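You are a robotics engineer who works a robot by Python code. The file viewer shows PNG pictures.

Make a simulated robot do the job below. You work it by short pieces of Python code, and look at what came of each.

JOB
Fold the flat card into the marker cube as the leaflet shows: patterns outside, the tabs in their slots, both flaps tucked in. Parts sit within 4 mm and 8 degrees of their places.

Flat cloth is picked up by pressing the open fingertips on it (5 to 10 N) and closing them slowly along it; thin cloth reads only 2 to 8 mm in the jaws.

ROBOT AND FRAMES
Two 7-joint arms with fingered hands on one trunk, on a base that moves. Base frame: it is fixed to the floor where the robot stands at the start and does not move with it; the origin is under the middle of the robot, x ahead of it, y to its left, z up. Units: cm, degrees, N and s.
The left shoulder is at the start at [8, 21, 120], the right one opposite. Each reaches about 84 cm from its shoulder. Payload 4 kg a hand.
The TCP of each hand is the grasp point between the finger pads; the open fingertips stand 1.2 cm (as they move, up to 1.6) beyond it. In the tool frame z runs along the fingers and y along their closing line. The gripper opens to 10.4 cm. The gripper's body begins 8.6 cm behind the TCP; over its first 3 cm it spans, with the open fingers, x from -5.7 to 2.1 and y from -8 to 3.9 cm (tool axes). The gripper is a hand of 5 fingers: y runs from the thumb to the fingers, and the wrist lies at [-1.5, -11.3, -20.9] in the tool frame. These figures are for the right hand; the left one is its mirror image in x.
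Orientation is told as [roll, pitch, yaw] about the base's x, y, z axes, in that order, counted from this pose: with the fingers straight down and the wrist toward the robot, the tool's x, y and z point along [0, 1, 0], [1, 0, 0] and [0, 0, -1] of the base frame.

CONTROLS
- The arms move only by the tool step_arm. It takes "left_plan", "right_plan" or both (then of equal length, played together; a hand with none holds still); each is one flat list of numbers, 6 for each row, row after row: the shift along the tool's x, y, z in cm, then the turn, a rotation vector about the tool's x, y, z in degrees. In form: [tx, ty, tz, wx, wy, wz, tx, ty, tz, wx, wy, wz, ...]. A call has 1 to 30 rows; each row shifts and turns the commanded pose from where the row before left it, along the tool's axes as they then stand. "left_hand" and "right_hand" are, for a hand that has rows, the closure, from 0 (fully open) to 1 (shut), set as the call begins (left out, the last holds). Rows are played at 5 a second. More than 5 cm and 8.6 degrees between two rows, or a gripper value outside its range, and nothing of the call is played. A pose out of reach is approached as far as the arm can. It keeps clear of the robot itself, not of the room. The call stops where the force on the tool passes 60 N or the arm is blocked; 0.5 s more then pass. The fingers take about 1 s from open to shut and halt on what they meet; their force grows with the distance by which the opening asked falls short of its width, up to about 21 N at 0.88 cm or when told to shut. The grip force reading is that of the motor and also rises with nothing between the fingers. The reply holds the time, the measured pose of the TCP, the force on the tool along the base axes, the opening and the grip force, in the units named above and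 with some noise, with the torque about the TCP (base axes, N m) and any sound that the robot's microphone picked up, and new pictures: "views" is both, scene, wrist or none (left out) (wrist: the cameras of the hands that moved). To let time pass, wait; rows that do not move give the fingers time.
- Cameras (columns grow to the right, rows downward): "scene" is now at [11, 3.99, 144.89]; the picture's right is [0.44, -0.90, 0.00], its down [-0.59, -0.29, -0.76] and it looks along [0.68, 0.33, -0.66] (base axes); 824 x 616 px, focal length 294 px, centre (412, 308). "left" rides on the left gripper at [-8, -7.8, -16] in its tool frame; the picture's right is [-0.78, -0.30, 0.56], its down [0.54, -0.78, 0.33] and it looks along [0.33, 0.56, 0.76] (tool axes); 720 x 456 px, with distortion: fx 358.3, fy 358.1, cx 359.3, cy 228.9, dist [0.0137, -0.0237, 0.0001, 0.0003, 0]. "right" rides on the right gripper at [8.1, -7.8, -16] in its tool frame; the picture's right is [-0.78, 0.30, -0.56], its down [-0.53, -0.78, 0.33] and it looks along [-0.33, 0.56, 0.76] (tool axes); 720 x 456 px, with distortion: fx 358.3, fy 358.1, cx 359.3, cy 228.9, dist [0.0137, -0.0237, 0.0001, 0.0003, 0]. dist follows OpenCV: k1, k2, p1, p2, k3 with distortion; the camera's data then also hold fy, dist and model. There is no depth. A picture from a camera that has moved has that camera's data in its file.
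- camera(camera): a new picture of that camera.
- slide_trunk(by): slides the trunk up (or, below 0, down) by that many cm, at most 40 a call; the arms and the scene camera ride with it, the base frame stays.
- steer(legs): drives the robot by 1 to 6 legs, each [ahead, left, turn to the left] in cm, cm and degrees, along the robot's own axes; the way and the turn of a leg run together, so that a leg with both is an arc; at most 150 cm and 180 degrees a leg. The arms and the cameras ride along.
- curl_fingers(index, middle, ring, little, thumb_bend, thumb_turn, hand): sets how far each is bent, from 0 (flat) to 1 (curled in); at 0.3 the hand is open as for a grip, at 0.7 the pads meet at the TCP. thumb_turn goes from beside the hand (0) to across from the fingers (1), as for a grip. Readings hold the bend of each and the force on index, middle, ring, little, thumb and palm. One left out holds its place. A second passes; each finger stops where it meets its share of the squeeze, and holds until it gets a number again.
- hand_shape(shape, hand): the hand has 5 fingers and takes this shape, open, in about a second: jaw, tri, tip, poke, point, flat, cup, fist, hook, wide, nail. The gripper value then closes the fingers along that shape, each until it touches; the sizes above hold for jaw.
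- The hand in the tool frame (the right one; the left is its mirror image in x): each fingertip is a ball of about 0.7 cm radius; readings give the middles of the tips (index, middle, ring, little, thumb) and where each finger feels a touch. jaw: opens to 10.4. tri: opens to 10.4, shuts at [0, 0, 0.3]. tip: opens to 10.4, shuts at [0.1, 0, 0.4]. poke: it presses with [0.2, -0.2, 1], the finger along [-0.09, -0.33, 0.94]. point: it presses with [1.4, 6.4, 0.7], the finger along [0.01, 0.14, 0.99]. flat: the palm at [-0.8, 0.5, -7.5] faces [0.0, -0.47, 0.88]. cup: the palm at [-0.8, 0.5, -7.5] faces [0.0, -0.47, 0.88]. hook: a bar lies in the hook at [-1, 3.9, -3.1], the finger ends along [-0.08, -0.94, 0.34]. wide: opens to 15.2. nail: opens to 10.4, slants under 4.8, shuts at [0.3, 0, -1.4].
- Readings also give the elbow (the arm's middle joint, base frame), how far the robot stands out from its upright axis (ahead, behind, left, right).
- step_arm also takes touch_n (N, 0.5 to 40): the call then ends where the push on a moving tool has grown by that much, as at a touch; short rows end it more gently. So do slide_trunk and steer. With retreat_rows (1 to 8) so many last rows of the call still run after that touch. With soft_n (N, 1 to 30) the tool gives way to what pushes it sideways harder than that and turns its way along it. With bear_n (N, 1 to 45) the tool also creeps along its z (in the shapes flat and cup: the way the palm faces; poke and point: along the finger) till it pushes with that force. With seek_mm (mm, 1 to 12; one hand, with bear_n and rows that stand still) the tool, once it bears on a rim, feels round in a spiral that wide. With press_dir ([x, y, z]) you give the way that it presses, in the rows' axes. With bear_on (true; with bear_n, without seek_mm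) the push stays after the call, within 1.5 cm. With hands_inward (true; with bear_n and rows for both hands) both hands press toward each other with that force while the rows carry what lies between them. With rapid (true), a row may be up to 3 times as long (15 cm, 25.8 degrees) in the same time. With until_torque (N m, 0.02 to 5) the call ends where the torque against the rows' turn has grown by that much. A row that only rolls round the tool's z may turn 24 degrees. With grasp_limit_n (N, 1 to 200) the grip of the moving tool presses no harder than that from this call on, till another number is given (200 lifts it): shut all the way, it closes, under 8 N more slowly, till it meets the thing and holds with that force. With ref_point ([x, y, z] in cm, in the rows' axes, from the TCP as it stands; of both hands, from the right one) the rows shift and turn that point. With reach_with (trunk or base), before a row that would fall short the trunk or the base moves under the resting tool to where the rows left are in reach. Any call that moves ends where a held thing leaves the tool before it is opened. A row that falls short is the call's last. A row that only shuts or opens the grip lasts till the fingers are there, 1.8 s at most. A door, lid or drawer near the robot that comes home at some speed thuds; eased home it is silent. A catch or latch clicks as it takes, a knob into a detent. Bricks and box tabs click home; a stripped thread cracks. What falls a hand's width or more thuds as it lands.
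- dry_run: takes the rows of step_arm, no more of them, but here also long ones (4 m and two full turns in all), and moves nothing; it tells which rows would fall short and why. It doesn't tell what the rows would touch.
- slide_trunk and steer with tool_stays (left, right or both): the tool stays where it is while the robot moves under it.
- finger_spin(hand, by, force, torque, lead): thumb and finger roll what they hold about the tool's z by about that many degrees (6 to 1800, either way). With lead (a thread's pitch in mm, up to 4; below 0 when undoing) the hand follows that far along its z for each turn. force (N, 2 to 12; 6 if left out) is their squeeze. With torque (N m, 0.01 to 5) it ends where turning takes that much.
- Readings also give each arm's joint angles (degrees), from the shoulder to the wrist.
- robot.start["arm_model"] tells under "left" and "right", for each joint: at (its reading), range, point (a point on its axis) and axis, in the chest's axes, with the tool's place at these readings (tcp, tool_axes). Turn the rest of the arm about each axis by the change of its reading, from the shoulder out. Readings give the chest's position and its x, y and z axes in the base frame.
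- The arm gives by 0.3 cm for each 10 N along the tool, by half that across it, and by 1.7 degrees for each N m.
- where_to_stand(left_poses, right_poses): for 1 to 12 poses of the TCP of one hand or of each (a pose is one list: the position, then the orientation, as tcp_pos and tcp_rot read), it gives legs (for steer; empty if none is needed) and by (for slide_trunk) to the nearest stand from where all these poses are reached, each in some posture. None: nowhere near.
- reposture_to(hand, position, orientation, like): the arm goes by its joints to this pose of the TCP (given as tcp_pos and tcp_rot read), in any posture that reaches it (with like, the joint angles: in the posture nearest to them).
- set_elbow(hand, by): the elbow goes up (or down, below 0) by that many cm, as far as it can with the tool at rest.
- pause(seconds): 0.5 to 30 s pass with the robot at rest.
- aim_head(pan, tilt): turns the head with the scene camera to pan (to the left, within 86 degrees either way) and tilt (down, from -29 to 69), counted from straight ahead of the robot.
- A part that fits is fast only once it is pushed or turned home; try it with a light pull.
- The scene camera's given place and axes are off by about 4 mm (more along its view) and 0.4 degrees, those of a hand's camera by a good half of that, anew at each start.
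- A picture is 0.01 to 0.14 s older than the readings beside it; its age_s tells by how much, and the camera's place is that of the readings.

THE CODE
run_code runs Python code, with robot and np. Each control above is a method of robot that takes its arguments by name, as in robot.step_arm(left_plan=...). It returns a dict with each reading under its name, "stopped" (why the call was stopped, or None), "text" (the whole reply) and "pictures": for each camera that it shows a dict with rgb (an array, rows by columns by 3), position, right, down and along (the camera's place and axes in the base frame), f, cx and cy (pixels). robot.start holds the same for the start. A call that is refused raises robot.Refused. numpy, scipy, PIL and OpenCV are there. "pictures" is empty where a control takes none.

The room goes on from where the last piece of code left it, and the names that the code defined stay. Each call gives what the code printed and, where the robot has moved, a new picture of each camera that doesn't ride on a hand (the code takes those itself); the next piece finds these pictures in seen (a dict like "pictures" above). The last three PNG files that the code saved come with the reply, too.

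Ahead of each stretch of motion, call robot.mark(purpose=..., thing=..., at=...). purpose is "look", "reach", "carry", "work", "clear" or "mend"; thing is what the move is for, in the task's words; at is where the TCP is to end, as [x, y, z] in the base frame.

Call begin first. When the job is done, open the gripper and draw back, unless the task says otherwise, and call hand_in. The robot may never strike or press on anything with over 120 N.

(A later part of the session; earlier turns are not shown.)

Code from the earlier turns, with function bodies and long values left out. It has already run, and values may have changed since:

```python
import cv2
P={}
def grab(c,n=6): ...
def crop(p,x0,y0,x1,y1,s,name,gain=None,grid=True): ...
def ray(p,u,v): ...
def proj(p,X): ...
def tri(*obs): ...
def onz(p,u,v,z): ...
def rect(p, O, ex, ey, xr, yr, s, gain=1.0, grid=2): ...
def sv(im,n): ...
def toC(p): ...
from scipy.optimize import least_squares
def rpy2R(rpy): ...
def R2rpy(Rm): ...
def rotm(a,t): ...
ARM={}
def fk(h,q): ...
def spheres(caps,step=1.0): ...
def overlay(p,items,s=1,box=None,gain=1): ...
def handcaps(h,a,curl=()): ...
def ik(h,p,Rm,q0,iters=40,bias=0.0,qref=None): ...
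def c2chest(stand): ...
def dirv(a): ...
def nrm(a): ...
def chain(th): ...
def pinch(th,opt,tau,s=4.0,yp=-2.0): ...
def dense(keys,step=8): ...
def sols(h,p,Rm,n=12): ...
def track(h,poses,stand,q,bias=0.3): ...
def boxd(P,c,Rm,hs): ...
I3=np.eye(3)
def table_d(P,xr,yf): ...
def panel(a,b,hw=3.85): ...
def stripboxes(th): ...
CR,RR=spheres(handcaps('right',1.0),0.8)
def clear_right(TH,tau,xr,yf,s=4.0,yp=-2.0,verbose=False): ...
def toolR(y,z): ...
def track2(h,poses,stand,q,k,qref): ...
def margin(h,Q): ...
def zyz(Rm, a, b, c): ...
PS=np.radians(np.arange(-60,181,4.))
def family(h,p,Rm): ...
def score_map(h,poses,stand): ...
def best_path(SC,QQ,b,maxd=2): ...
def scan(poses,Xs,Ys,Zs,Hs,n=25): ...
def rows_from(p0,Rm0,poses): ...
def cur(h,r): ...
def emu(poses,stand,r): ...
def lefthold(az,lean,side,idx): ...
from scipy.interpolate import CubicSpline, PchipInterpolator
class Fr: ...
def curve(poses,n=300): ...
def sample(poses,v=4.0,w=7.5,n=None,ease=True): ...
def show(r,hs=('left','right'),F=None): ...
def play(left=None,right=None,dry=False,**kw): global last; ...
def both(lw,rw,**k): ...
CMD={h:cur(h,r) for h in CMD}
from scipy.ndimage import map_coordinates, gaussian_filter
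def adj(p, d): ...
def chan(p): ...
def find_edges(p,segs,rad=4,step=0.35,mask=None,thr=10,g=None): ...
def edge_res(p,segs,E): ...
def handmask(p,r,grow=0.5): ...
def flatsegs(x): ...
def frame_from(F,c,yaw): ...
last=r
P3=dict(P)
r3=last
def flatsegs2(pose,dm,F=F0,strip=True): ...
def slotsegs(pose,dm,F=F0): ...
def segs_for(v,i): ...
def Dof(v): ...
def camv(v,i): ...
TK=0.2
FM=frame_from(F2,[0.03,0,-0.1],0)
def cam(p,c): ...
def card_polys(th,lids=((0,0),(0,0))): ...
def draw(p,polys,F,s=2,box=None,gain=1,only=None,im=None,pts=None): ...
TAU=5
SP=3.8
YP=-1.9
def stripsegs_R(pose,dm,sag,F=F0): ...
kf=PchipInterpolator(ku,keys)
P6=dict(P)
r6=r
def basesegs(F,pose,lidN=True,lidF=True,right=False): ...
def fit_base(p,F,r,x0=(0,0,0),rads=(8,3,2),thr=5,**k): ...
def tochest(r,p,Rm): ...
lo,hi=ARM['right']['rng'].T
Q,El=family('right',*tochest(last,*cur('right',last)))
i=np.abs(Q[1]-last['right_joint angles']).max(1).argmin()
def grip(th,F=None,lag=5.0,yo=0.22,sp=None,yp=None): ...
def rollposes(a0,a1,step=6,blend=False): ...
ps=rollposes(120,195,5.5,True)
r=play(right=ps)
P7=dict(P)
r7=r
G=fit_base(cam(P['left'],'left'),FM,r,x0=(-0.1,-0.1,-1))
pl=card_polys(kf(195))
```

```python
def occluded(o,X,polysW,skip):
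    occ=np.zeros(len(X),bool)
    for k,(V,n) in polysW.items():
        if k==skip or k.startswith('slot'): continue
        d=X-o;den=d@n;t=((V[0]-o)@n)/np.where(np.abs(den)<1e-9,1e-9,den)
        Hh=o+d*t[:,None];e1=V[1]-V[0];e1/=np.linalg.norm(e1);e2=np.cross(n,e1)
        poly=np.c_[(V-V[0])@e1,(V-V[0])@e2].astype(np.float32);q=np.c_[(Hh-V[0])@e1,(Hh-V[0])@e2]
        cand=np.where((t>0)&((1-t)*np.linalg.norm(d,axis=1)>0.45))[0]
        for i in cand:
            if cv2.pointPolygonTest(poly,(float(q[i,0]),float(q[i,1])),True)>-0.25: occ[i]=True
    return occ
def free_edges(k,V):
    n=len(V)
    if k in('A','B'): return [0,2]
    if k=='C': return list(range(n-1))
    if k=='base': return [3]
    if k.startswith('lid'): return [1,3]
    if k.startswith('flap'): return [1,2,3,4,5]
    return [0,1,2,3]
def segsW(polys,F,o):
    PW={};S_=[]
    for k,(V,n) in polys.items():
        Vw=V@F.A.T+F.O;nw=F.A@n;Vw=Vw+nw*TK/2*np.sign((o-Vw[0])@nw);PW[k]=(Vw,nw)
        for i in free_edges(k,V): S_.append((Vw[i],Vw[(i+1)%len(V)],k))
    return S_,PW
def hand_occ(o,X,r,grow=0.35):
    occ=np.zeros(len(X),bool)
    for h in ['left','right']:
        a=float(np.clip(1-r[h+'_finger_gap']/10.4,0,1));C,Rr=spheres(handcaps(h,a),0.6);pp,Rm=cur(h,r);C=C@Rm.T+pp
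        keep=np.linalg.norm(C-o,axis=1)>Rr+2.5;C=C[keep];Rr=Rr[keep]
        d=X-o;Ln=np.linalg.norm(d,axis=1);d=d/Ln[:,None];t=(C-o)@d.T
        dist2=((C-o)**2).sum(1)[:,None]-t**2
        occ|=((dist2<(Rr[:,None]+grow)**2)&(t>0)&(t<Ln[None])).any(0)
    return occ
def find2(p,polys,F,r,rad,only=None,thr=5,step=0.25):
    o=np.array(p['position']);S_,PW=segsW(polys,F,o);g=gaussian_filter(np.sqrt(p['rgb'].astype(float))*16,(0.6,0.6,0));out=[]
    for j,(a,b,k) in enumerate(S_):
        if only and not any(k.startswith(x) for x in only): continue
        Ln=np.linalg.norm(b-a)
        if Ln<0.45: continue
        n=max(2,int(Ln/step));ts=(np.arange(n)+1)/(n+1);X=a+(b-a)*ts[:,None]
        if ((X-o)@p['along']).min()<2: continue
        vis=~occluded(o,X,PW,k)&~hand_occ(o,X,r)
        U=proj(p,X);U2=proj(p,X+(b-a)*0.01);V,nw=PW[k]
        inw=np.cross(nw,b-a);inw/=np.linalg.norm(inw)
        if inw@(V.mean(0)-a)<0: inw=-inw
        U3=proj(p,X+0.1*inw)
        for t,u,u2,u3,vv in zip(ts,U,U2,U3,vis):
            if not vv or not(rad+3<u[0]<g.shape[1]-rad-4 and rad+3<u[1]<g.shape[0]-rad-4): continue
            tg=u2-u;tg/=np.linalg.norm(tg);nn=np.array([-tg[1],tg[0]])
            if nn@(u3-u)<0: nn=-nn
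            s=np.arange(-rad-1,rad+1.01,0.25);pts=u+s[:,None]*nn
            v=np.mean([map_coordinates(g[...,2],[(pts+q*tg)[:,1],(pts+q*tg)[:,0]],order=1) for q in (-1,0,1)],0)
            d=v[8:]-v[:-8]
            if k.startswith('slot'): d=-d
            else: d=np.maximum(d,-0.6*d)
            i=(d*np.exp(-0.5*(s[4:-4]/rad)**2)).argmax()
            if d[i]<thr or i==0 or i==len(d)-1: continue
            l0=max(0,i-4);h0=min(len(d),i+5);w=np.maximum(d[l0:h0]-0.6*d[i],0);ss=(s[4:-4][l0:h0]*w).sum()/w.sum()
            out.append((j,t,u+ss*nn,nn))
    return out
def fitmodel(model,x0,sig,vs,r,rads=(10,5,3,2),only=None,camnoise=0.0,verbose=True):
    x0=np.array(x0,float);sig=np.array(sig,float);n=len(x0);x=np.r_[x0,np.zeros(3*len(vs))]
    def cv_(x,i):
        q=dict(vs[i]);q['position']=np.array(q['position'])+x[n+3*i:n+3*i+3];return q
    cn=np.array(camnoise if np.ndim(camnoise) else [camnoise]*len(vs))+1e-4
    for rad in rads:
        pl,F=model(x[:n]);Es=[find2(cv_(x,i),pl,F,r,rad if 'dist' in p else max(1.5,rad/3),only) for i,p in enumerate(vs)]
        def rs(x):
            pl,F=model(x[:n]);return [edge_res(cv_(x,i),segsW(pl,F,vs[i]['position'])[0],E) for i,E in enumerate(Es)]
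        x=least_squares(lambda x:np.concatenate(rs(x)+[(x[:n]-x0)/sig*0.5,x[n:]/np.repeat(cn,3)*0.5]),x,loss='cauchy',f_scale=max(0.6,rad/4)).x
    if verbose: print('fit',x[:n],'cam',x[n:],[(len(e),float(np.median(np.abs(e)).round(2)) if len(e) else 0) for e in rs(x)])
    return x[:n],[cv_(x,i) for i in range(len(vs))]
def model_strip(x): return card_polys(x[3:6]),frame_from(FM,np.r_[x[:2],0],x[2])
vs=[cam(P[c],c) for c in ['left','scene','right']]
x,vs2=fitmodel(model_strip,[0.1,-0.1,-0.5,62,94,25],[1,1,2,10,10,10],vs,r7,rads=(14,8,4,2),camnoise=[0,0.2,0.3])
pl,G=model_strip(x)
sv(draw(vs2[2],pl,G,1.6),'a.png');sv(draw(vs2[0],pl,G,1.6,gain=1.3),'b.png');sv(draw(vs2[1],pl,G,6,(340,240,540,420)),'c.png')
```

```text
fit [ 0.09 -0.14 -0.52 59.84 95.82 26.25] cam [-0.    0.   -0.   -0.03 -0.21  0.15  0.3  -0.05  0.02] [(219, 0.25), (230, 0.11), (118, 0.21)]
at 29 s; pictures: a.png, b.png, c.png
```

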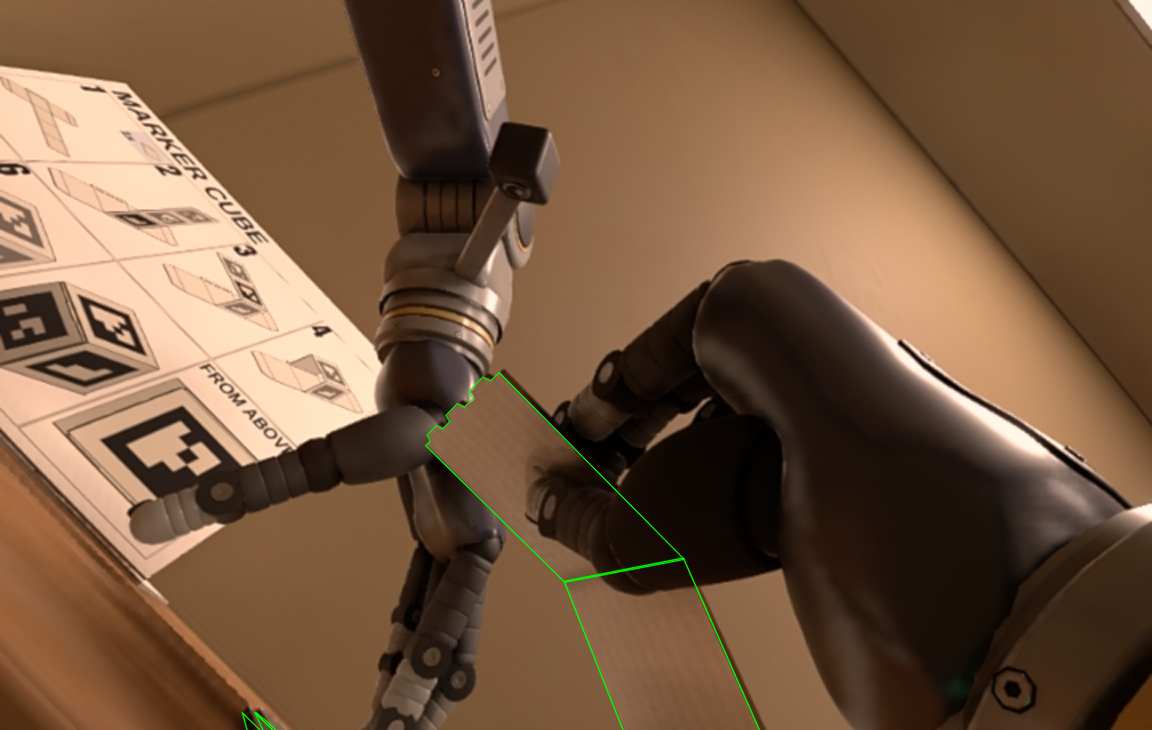

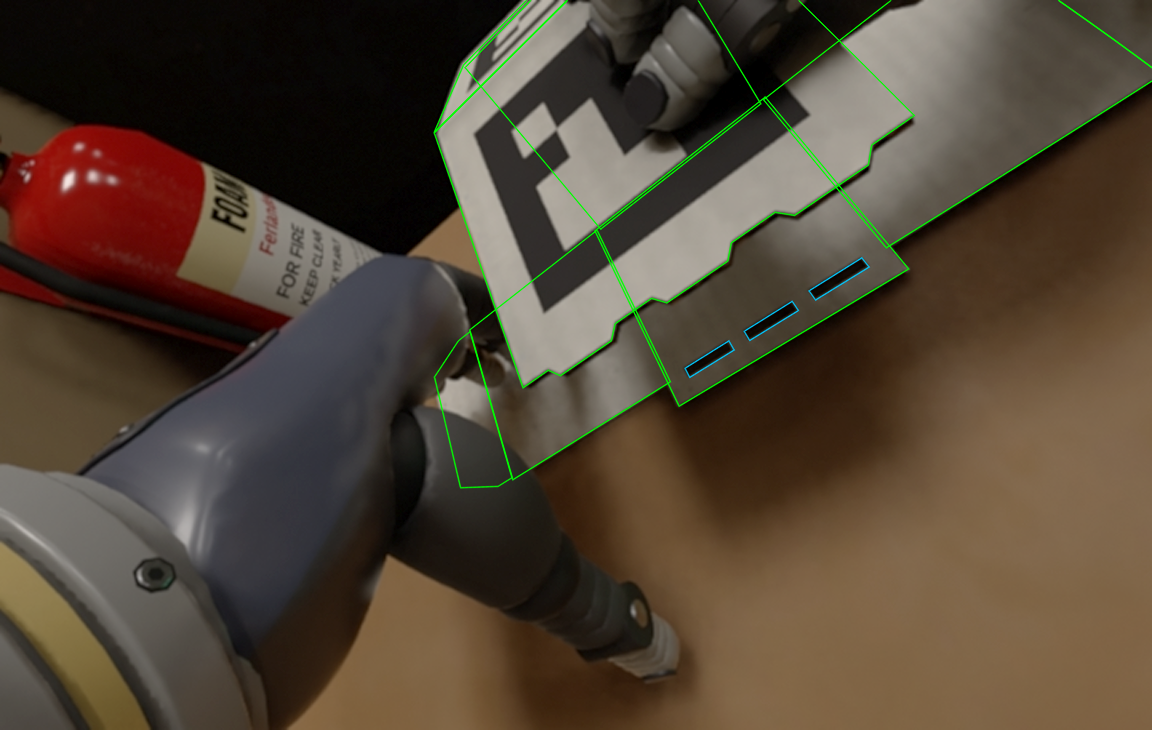

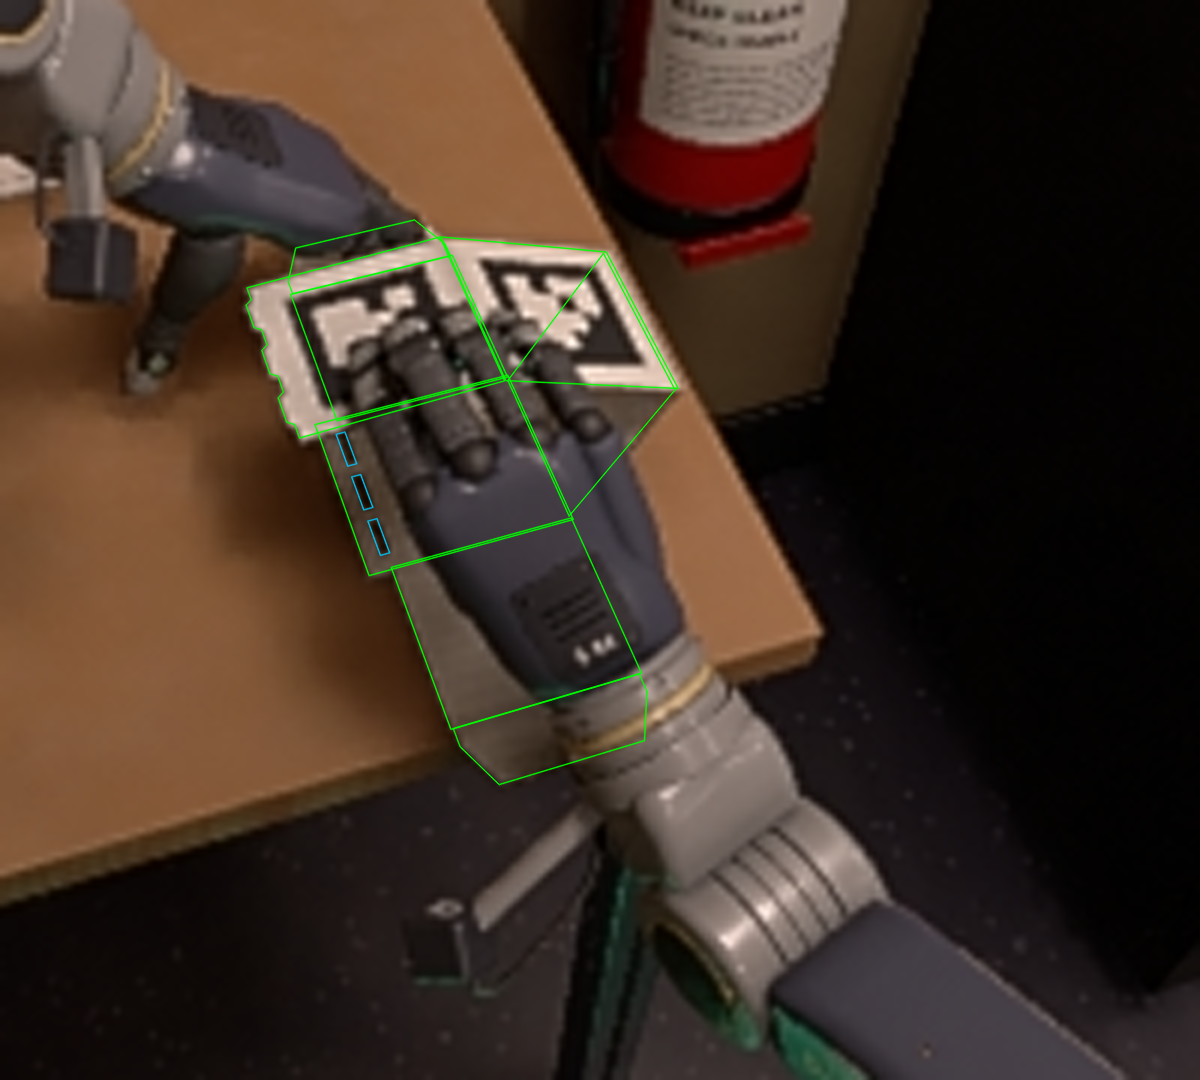

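```python
def frameC(th,F):
    h1,h2,h3,a=chain(th);return F.w(h3,np.array([dirv(a),[0,1,0],nrm(a)]).T)
def inhand(th,F,pose):
    o,Rc=frameC(th,F);return Rc.T@(pose[0]-o),Rc.T@pose[1]
def tool_for(th,F,T):
    o,Rc=frameC(th,F);return o+Rc@T[0],Rc@T[1]
th7=x[3:6];G7=G;T7=inhand(th7,G,cur('right',r7));print(T7)
print('swivel ',' '.join('%4d'%x for x in np.degrees(PS[8:48:2])))
for th in [th7,(64,93,55),(70,91,80),(78,90,90),(90,90,90),(90,90,100)]:
    ps=tool_for(th,G,T7);Q,El=family('right',*tochest(last,*ps))
    p,Rm=G.l(*ps);W=CR@Rm.T+p
    for b in [1,0]:
        m=np.minimum(Q[b]-lo,hi-Q[b]).min(1)
        print(round(sum(th)),b,' ',' '.join('%4d'%x if x>=0 else '   .' for x in m[8:48:2]),'|',Q[b,30,4:].round(),Q[b,35,4:].round(),Q[b,40,4:].round(),G.l(np.array(last['chest position'])+np.array(last['chest axes']).T@El[35]).round())
    print('   clear table',(table_d(W,11.2,-12.3)-RR).min().round(1),'lid',(boxd(W,np.zeros(3),I3,np.array([4,14.6,0.1]))-RR).min().round(1))
Q,El=family('right',*tochest(last,*cur('right',last)));i=np.abs(Q[1]-last['right_joint angles']).max(1).argmin();print(np.degrees(PS[i]),Q[1,i],G.l(np.array(last['chest position'])+np.array(last['chest axes']).T@El[[i,30,33,35]].T[:,0]),[ (np.degrees(PS[j]).round(),(El[j,2]-El[i,2]).round(1)) for j in (28,30,32,34,36)])
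```

```text
(array([ 4.06, -1.86, -0.21]), array([[ 0.95,  0.31,  0.09],
       [-0.1 , -0.  ,  1.  ],
       [ 0.3 , -0.95,  0.03]]))
swivel   -28  -20  -12   -4    4   12   20   28   36   44   52   59   68   76   84   92  100  108  116  124
182 1      4    1    .    .    .    .    .    0   10   19   28   31   33   28   24   20   15   11    6    2 | [-127.  -63.  140.] [-109.  -73.  135.] [-92. -84. 133.] [ 23. -39.  17.]
182 0     21   23   31   58   62   63   62   58   52   47   42   37   33   28   24   20   15   11    6    2 | [ 53.  63. -40.] [ 71.  73. -45.] [ 88.  84. -47.] [ 23. -39.  17.]
   clear table 3.2 lid 1.6
212 1      0    .    .    .    .    .    5    .    .    .    6   17   27   28   24   20   16   11    7    2 | [-146.  -43.  131.] [-123.  -52.  119.] [-104.  -63.  113.] [ 25. -42.  18.]
212 0     25   26   31   58   67   56   50   49   50   45   41   37   32   28   24   20   16   11    7    2 | [ 34.  43. -49.] [ 57.  52. -61.] [ 76.  63. -67.] [ 25. -42.  18.]
   clear table 4.2 lid 3.0
241 1      .    .    .    .    .    .    .    .    6    7    .    .   17   29   26   21   17   13    8    4 | [-164.  -21.  125.] [-126.  -29.   99.] [-103.  -41.   90.] [ 27. -43.  20.]
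241 0     26   26   31   56   63   50   45   45   46   45   41   37   33   29   26   21   17   13    8    4 | [ 16.  21. -55.] [ 54.  29. -81.] [ 77.  41. -90.] [ 27. -43.  20.]
   clear table 5.1 lid 3.0
258 1      .    .    .    .    1    2    2    2    .    .    9    .   26   30   26   22   18   14    9    5 | [-178.   -7.  126.] [-109.  -17.   71.] [-90. -30.  66.] [ 28. -42.  21.]
258 0     23   23   27   51   59   51   46   46   47   46   42   38   34   30   26   22   18   14    9    5 | [  2.   7. -54.] [  71.   17. -109.] [  90.   30. -114.] [ 28. -42.  21.]
   clear table 3.9 lid 3.1
270 1      .    .    .    0    4    8   12   17   22   30   41   38   34   30   26   22   18   14   10    5 | [ -2.  -3. -58.] [-72. -14.  26.] [-70. -27.  39.] [ 27. -40.  21.]
270 0     18   18   22   45   49   51   50   50   49   45   41    .    .   14   21   22   18   14   10    5 | [178.   3. 122.] [ 108.   14. -154.] [ 110.   27. -141.] [ 27. -40.  21.]
   clear table 1.8 lid 2.3
280 1      .    .    .    4    9   15   22   30   39   46   42   39   35   31   27   23   19   15   10    6 | [ 10. -12. -77.] [-37. -16. -15.] [-51. -26.  15.] [ 27. -40.  22.]
280 0     17   17   22   33   35   35   35   34   31   24   12    .    .   14    .    .    7   14   10    6 | [-170.   12.  103.] [143.  16. 165.] [ 129.   26. -165.] [ 27. -40.  22.]
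   clear table 1.4 lid 1.7
28.0 [  46.01   16.94  -88.32   68.63 -163.22  -52.84  157.76] [ 13.36 -49.74   9.09] [(np.float64(52.0), np.float64(3.1)), (np.float64(60.0), np.float64(4.4)), (np.float64(68.0), np.float64(5.9)), (np.float64(76.0), np.float64(7.4)), (np.float64(84.0), np.float64(9.0))]
at 29 s; pictures: none, as the robot has not moved
```

```python
k2=np.array([th7,(63,94,55),(70,91,79),(76,90,88)],float);f2=PchipInterpolator(k2.sum(1),k2)
def ramp(n):
    w=np.ones(n);w[0]=w[-1]=0.5;return np.cumsum(w)/w.sum()
a0,a1=k2.sum(1)[[0,-1]]
T=inhand(th7,G7,CMD['right'])
ps=[tool_for(f2(a0+(a1-a0)*t),G7,T) for t in ramp(15)]
robot.mark(purpose="work",thing="last wall of the card",at=ps[-1][0].round(1).tolist())
r=robot.set_elbow(hand='right',by=7.5);last=r;show(r,['right'])
play(right=ps,dry=True)
r=play(right=ps,right_hand=1.0,grasp_limit_n=20);show(r);print(r['right_touch'],r['right_fingertips'])
def look(x0,model=None,sig=None,rads=(14,8,4,2),n=4,boxes=None,only=None,cams=('left','scene','right'),cn=None):
    global P,vs2
    P=dict(P)
    for c in ['left','right','scene']: P[c]=grab(c,n)
    vs=[cam(P[c],c) for c in cams]
    x,vs2=fitmodel(model or model_strip,x0,sig or [1,1,2,10,10,10],vs,last,rads=rads,camnoise=cn or [dict(left=0,scene=0.2,right=0.3)[c] for c in cams],only=only)
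    pl,G=(model or model_strip)(x);B=dict(left=None,right=None,scene=(340,240,540,420));B.update(boxes or {})
    for c,q in zip(cams,vs2):
        b=B[c];w=(b[2]-b[0]) if b else 720
        sv(draw(q,pl,G,1150/w,b,gain=1.3),c+'.png')
    return x,G
x,G=look(np.r_[x[:3],77,89,92]);x8=x;r8=r;P8=P
print(inhand(x[3:],G,cur('right',r)))
```

```text
t 30.7 stopped None []
  right tcp [-3.2  -1.88 10.32] err [ 0.02  0.02 -0.06] [ 0.1  0.1 -0.1] F [-0.4  1.3  0.6] T [0.01 0.1  0.  ] gap 0.0 ff [8.8, 0.0, 0.1, 0.1, 9.0, 0.0] 
     q [34.7, 43.4, -119.3, 69.7, -111.5, -71.7, 135.1] elbow [ 22. -40.  17.]
dry 15 every row is in reach
right fingertips at the last pose, as now bent (base frame): [[67.2, 31.9, 87.2], [67.2, 31.8, 89.0], [67.2, 31.6, 90.7], [66.2, 31.4, 92.3], [67.6, 30.5, 87.8]]
t 34.2 stopped None []
  left tcp [-5.72  7.3   1.71] err [ 0.06 -0.16  0.05] [-0.1  0.1 -0.6] F [-0.3 -0.4  7.6] T [ 0.05 -0.51  0.02] gap 10.41 ff [0.0, 7.9, 0.1, 0.0, 0.0, 0.0] 
     q [14.1, 55.2, -47.0, 50.7, 62.3, -72.0, -54.1] elbow [-35. -15.  20.]
  right tcp [-3.15 -2.03  5.81] err [-0.01 -0.13 -0.11] [-0.1 -0.1  0.3] F [-0.1  0.4 -0.4] T [0.   0.04 0.01] gap 0.0 ff [14.6, 2.9, 1.5, 0.0, 19.1, 0.1] 
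     q [44.0, 57.8, -121.9, 87.8, -107.7, -23.3, 75.9] elbow [ 28. -41.  22.]
[[0.69, -0.02, 0.52], [-0.99, -0.41, 0.22], [-2.62, -0.86, -0.13], None, [-0.04, -0.5, 0.29]] [[0.66, 0.43, 0.46], [-1.08, 0.14, 0.24], [-2.73, -0.31, -0.1], [-4.14, -0.05, -1.3], [0.08, -0.87, 0.36]]
fit [ 0.05  0.09  0.63 74.86 91.47 93.94] cam [-0.   -0.    0.    0.32  0.08 -0.02  0.65 -0.89 -0.37] [(154, 0.36), (216, 0.23), (258, 0.61)]
(array([ 4.01, -2.08, -0.88]), array([[ 0.97,  0.2 ,  0.09],
       [-0.1 ,  0.01,  1.  ],
       [ 0.2 , -0.98,  0.03]]))
at 34 s; pictures: scene, left.png, scene.png, right.png
```

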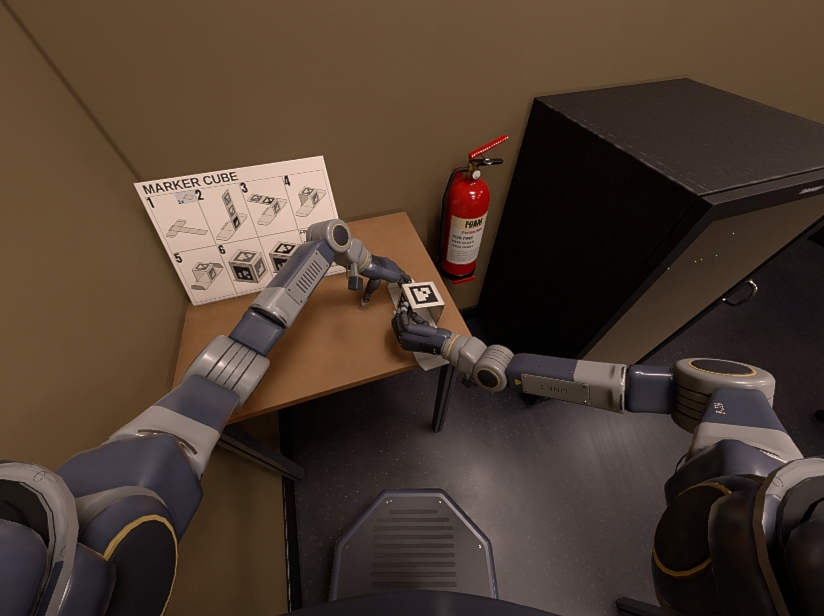

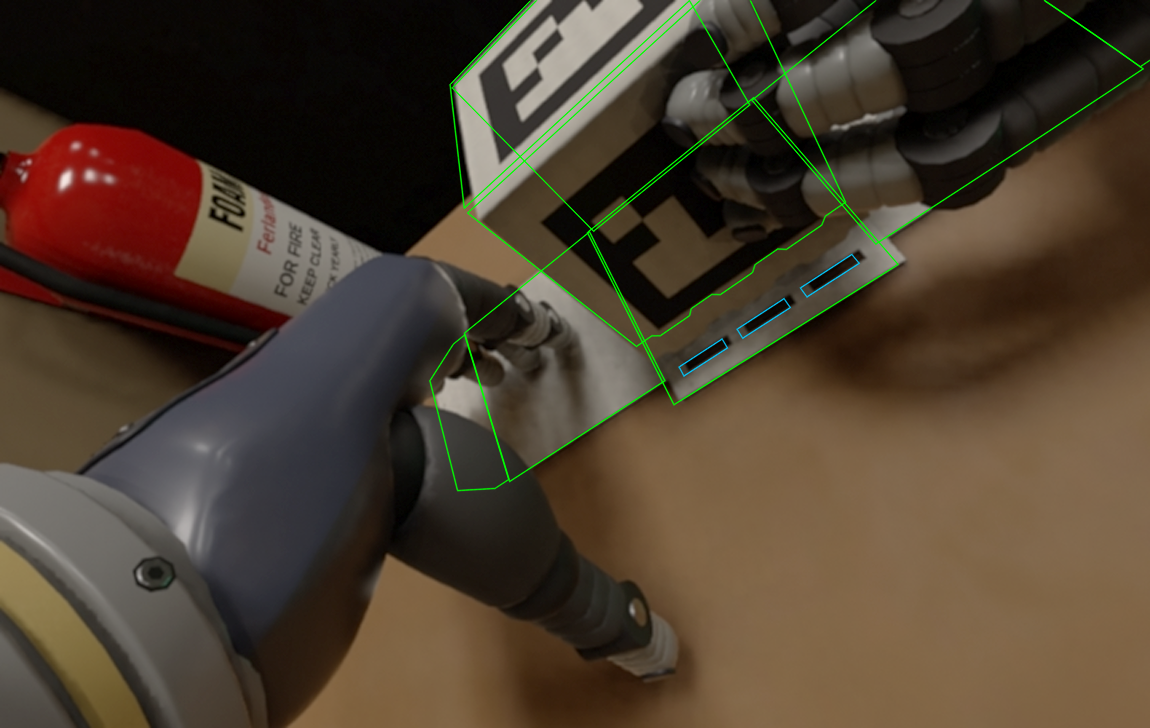

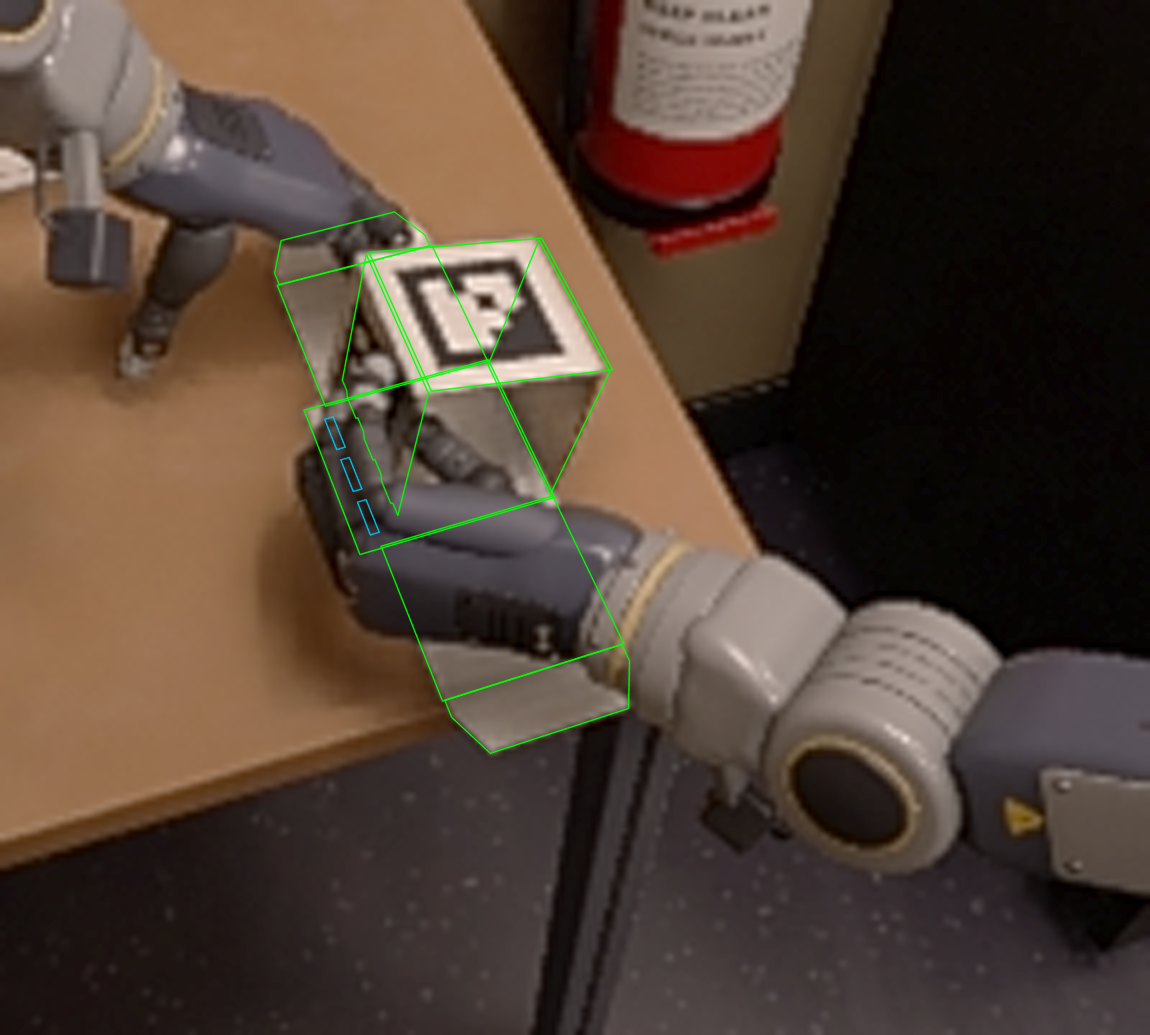

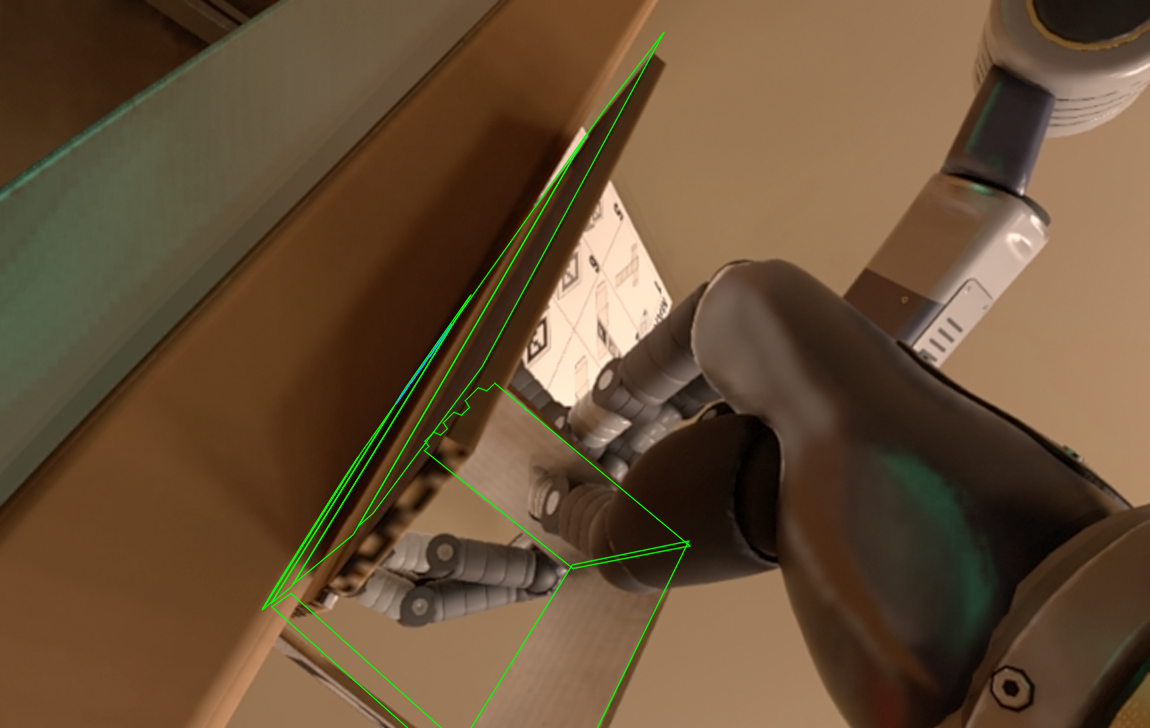

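```python
print('right cam',FM.l(P['right']['position']))
vs=[cam(P[c],c) for c in ['left','scene']]
x,vs2=fitmodel(model_strip,[0.09,-0.14,-0.3,77,90,88],[1,1,2,10,10,10],vs,last,rads=(5,3,2),camnoise=[0,0.2])
pl,G=model_strip(x);print(inhand(x[3:],G,cur('right',last)))
h1,h2,h3,a=chain(x[3:]);print('tip',h3+8.15*dirv(a))
sv(draw(vs2[0],{},G,6,(385,110,585,270),gain=1.6),'a.png')
sv(draw(vs2[0],pl,G,3.4,(260,0,610,270),gain=1.6),'b.png')
```

```text
right cam [  4.56 -18.74  -0.3 ]
fit [ 0.05 -0.03  0.74 75.8  92.24 89.12] cam [-0.   -0.    0.    0.31  0.11 -0.23] [(166, 0.15), (215, 0.21)]
(array([ 3.82, -1.97, -0.53]), array([[ 0.96,  0.25,  0.09],
       [-0.1 ,  0.01,  1.  ],
       [ 0.25, -0.97,  0.04]]))
tip [-3.68  0.    1.47]
at 34 s; pictures: a.png, b.png
```

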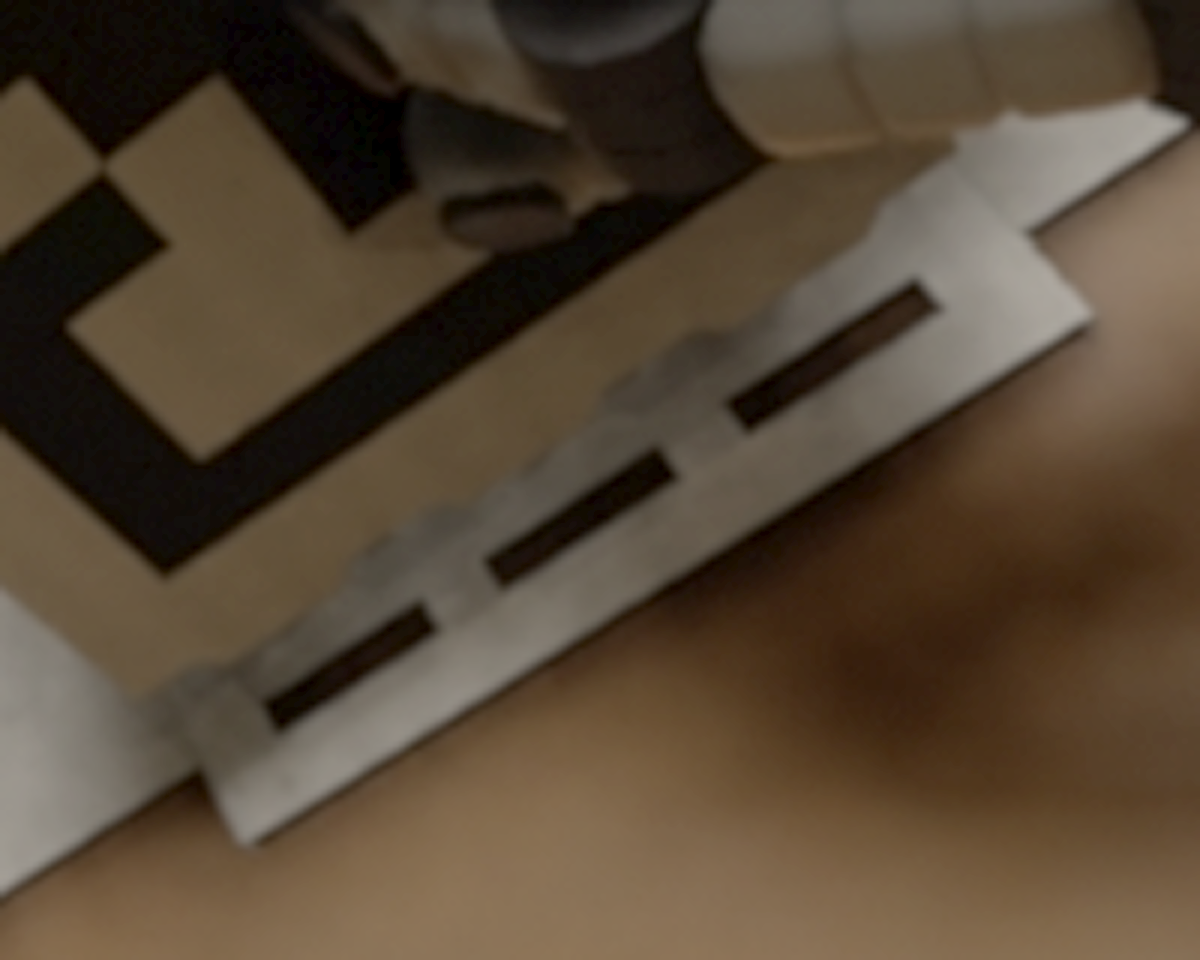

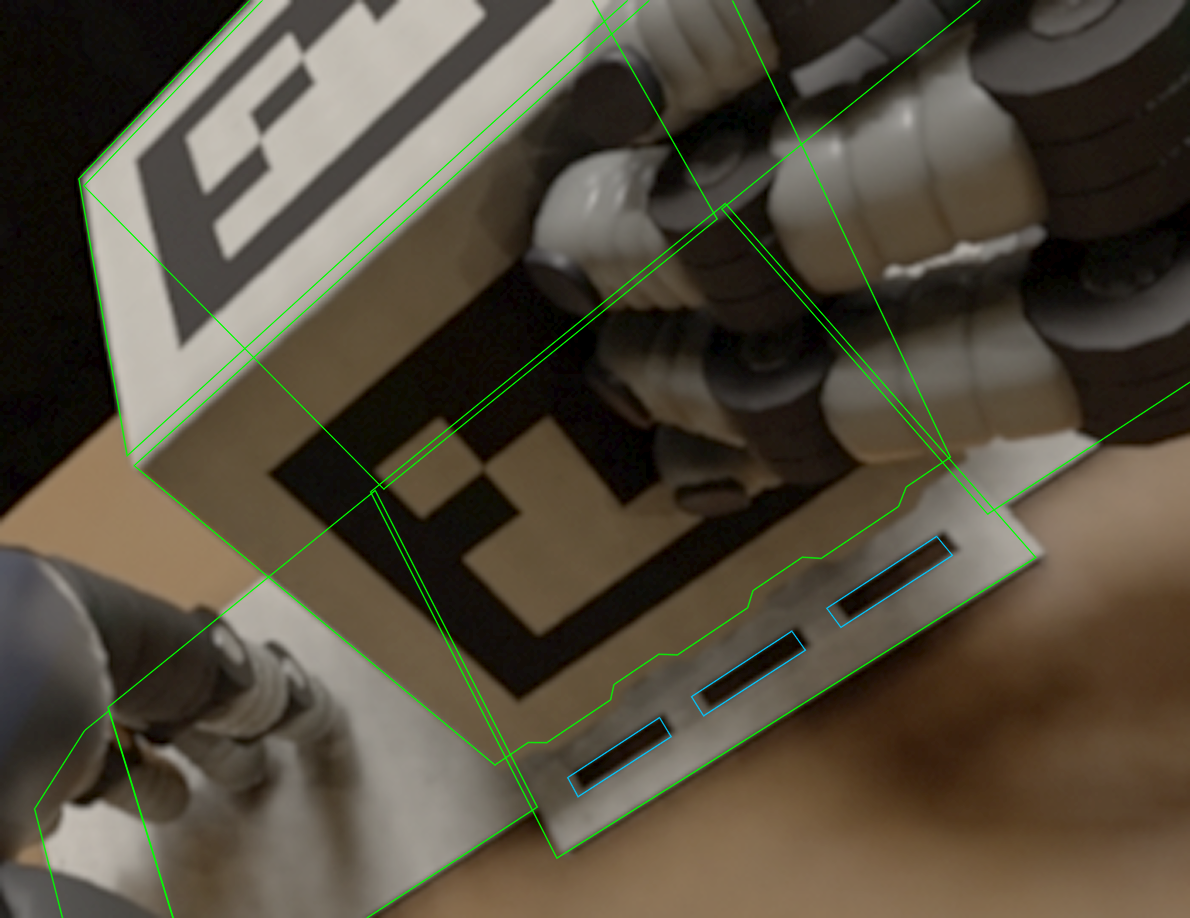

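```python
o,Rc=frameC(th7,G7)
q=cam(P7['left'],'left')
sv(rect(q,o-0.1*Rc[:,2],Rc[:,0],Rc[:,1],(-0.5,9),(-4.5,4.5),110,1.3,grid=1),'a.png')
q=cam(P3['left'],'left');Gq=frame_from(FM,[-0.08,0,0.1],-0.05)
sv(rect(q,Gq.O,Gq.A[:,0],Gq.A[:,1],(-5.5,-2),(-4.5,4.5),130,1.3,grid=0.5),'b.png')
```

```text
at 34 s; pictures: a.png, b.png
```

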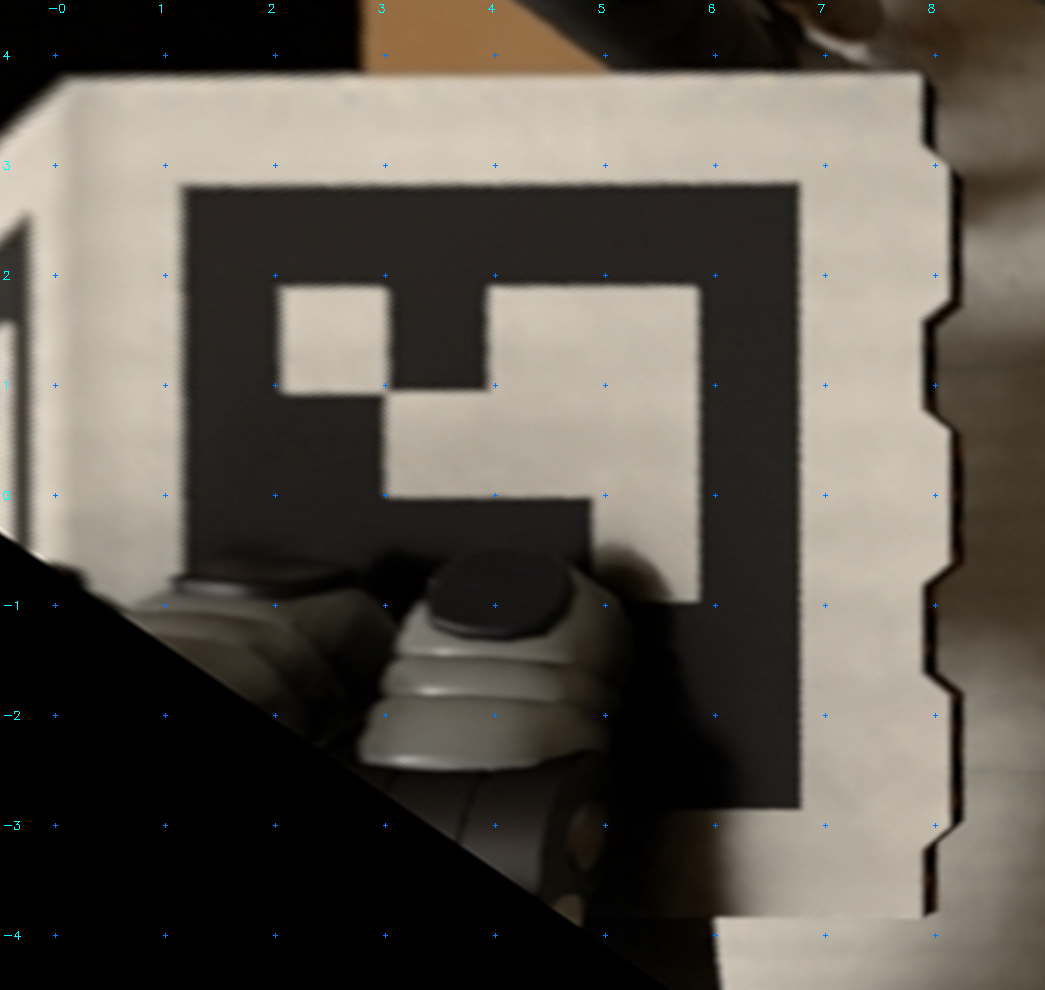

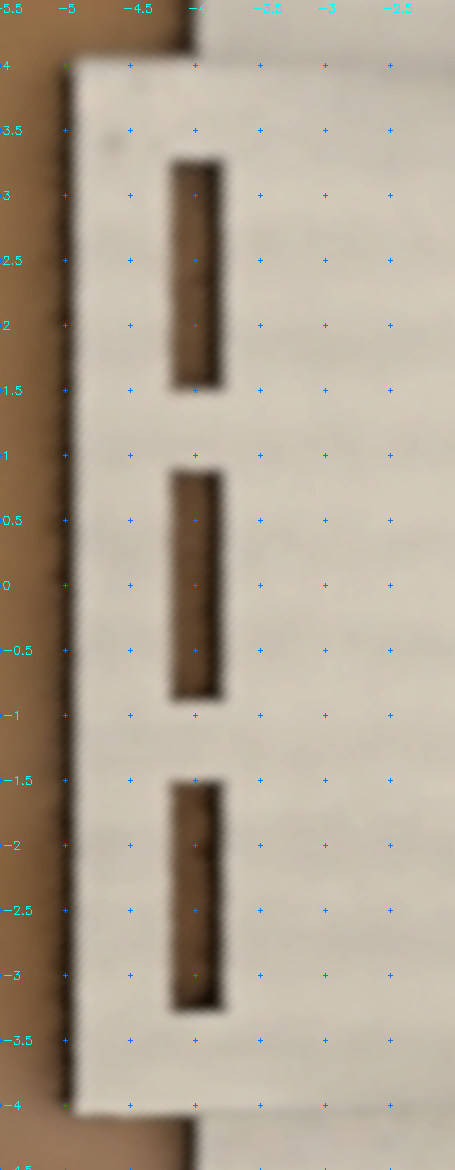

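```python
_cp=card_polys
def card_polys(th,lids=((0,0),(0,0))):
    polys=_cp(th,lids);h1,h2,h3,a=chain(th);a1,a2,a3=np.cumsum(th);Y=np.array([0,1.,0]);X=np.array([1.,0,0])
    def pan(o,ang,pts): return (np.array([o+s*dirv(ang)+y*Y for s,y in pts]),nrm(ang))
    m=2.83
    for k,o,an,c in (('A',h1,a1,4.0),('B',h2,a2,4.0),('C',h3,a3,3.96)): polys['mk'+k]=pan(o,an,[(c-m,-m),(c+m,-m),(c+m,m),(c-m,m)])
    u=0.943;c=3.96
    polys['wtC']=pan(h3,a3,[(c+i*u,j*u) for i,j in [(-1,0),(1,0),(1,-1),(2,-1),(2,2),(0,2),(0,1),(-1,1)]])
    for nm,s,(al,ph) in (('N',-1,lids[0]),('F',1,lids[1])):
        d=lambda a:np.array([0,s*np.cos(np.radians(a)),np.sin(np.radians(a))]);o=np.array([0,4.*s,0])
        polys['mklid'+nm]=(np.array([o+(3.89+i*m)*d(al)+j*m*X for i,j in [(-1,-1),(-1,1),(1,1),(1,-1)]]),d(al+90))
    return polys
def free_edges(k,V):
    n=len(V)
    if k in('A','B'): return [0,2]
    if k=='C': return list(range(n-1))
    if k=='base': return [3]
    if k.startswith('lid'): return [1,3]
    if k.startswith('flap'): return [1,2,3,4,5]
    return list(range(n))
def isprint(k): return k[:2] in('mk','wt')
def occluded(o,X,polysW,skip):
    occ=np.zeros(len(X),bool)
    for k,(V,n) in polysW.items():
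        if k==skip or k.startswith('slot') or isprint(k): continue
        d=X-o;den=d@n;t=((V[0]-o)@n)/np.where(np.abs(den)<1e-9,1e-9,den)
        Hh=o+d*t[:,None];e1=V[1]-V[0];e1/=np.linalg.norm(e1);e2=np.cross(n,e1)
        poly=np.c_[(V-V[0])@e1,(V-V[0])@e2].astype(np.float32);q=np.c_[(Hh-V[0])@e1,(Hh-V[0])@e2]
        for i in np.where((t>0)&((1-t)*np.linalg.norm(d,axis=1)>0.45))[0]:
            if cv2.pointPolygonTest(poly,(float(q[i,0]),float(q[i,1])),True)>-0.25: occ[i]=True
    return occ
def find2(p,polys,F,r,rad,only=None,thr=0.12,step=0.25):
    o=np.array(p['position']);S_,PW=segsW(polys,F,o);g=gaussian_filter(p['rgb'][...,2].astype(float),0.6);out=[]
    for j,(a,b,k) in enumerate(S_):
        if only and not any(k.startswith(x) for x in only): continue
        V,nw=PW[k];Ln=np.linalg.norm(b-a)
        cs=(o-V.mean(0))@nw/np.linalg.norm(o-V.mean(0))
        if isprint(k) and cs>-0.15: continue
        if k.startswith('slot') and cs<0.2: continue
        if Ln<0.38: continue
        n=max(2,int(Ln/step));ts=(np.arange(n)+1)/(n+1);X=a+(b-a)*ts[:,None]
        if ((X-o)@p['along']).min()<2: continue
        vis=~occluded(o,X,PW,k)&~hand_occ(o,X,r)
        U=proj(p,X);U2=proj(p,X+(b-a)*0.01)
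        e1=V[1]-V[0];nn_=np.sum(np.cross(V,np.roll(V,-1,0)),0);inw=np.cross(nn_,b-a);inw/=np.linalg.norm(inw)
        U3=proj(p,X+0.1*inw)
        for t,u,u2,u3,vv in zip(ts,U,U2,U3,vis):
            if not vv or not(rad+3<u[0]<g.shape[1]-rad-4 and rad+3<u[1]<g.shape[0]-rad-4): continue
            tg=u2-u;tg/=np.linalg.norm(tg);nn=np.array([-tg[1],tg[0]])
            if nn@(u3-u)<0: nn=-nn
            s=np.arange(-rad-1,rad+1.01,0.25);pts=u+s[:,None]*nn
            v=np.mean([map_coordinates(g,[(pts+q*tg)[:,1],(pts+q*tg)[:,0]],order=1) for q in (-1,0,1)],0)
            d=v[8:]-v[:-8]
            if k.startswith('slot') or k.startswith('mk'): d=-d
            elif not k.startswith('wt'): d=np.maximum(d,-0.6*d)
            i=(d*np.exp(-0.5*(s[4:-4]/rad)**2)).argmax()
            if d[i]<max(2.5,thr*max(v[i],v[i+8])) or i==0 or i==len(d)-1: continue
            l0=max(0,i-4);h0=min(len(d),i+5);w=np.maximum(d[l0:h0]-0.6*d[i],0);ss=(s[4:-4][l0:h0]*w).sum()/w.sum()
            out.append((j,t,u+ss*nn,nn))
    return out
def model_strip2(x):
    pl=card_polys(x[3:6]);G=frame_from(FM,np.r_[x[:2],0],x[2])
    Rx=rotm([1,0,0],np.radians(-x[6]));pv=np.array([0,4,0.])
    pl['lidF']=((pl['lidF'][0]-pv)@Rx+pv,Rx.T@pl['lidF'][1]);pl['flapF']=((pl['flapF'][0]-pv)@Rx+pv,Rx.T@pl['flapF'][1])
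    return pl,Fr(G.w(pv-Rx@pv+[0,0,x[7]]),G.A@Rx)
ONLY=['slot','base','lidF','mkB','mkC','wtC','B','C']
vs=[cam(P['left'],'left')]
x,vs2=fitmodel(model_strip2,[0.05,-0.1,0.5,76,92,89,0,0],[1,1,2,10,10,10,2,0.1],vs,last,rads=(5,3,2,1.5),only=ONLY)
pl,G=model_strip2(x);print(inhand(x[3:6],G,cur('right',last)))
h1,h2,h3,a=chain(x[3:6]);print('tip',h3+8.13*dirv(a))
sv(draw(vs2[0],pl,G,3.4,(260,0,610,270),gain=1.6,only=ONLY),'b.png')
```

```text
fit [ 0.04 -0.14  0.71 77.75 89.99 89.11  0.08  0.06] cam [ 0. -0. -0.] [(311, 0.16)]
(array([ 3.93, -1.86, -0.2 ]), array([[ 0.96,  0.26,  0.09],
       [-0.1 ,  0.01,  1.  ],
       [ 0.26, -0.97,  0.04]]))
tip [-3.97  0.    1.6 ]
at 34 s; pictures: b.png
```

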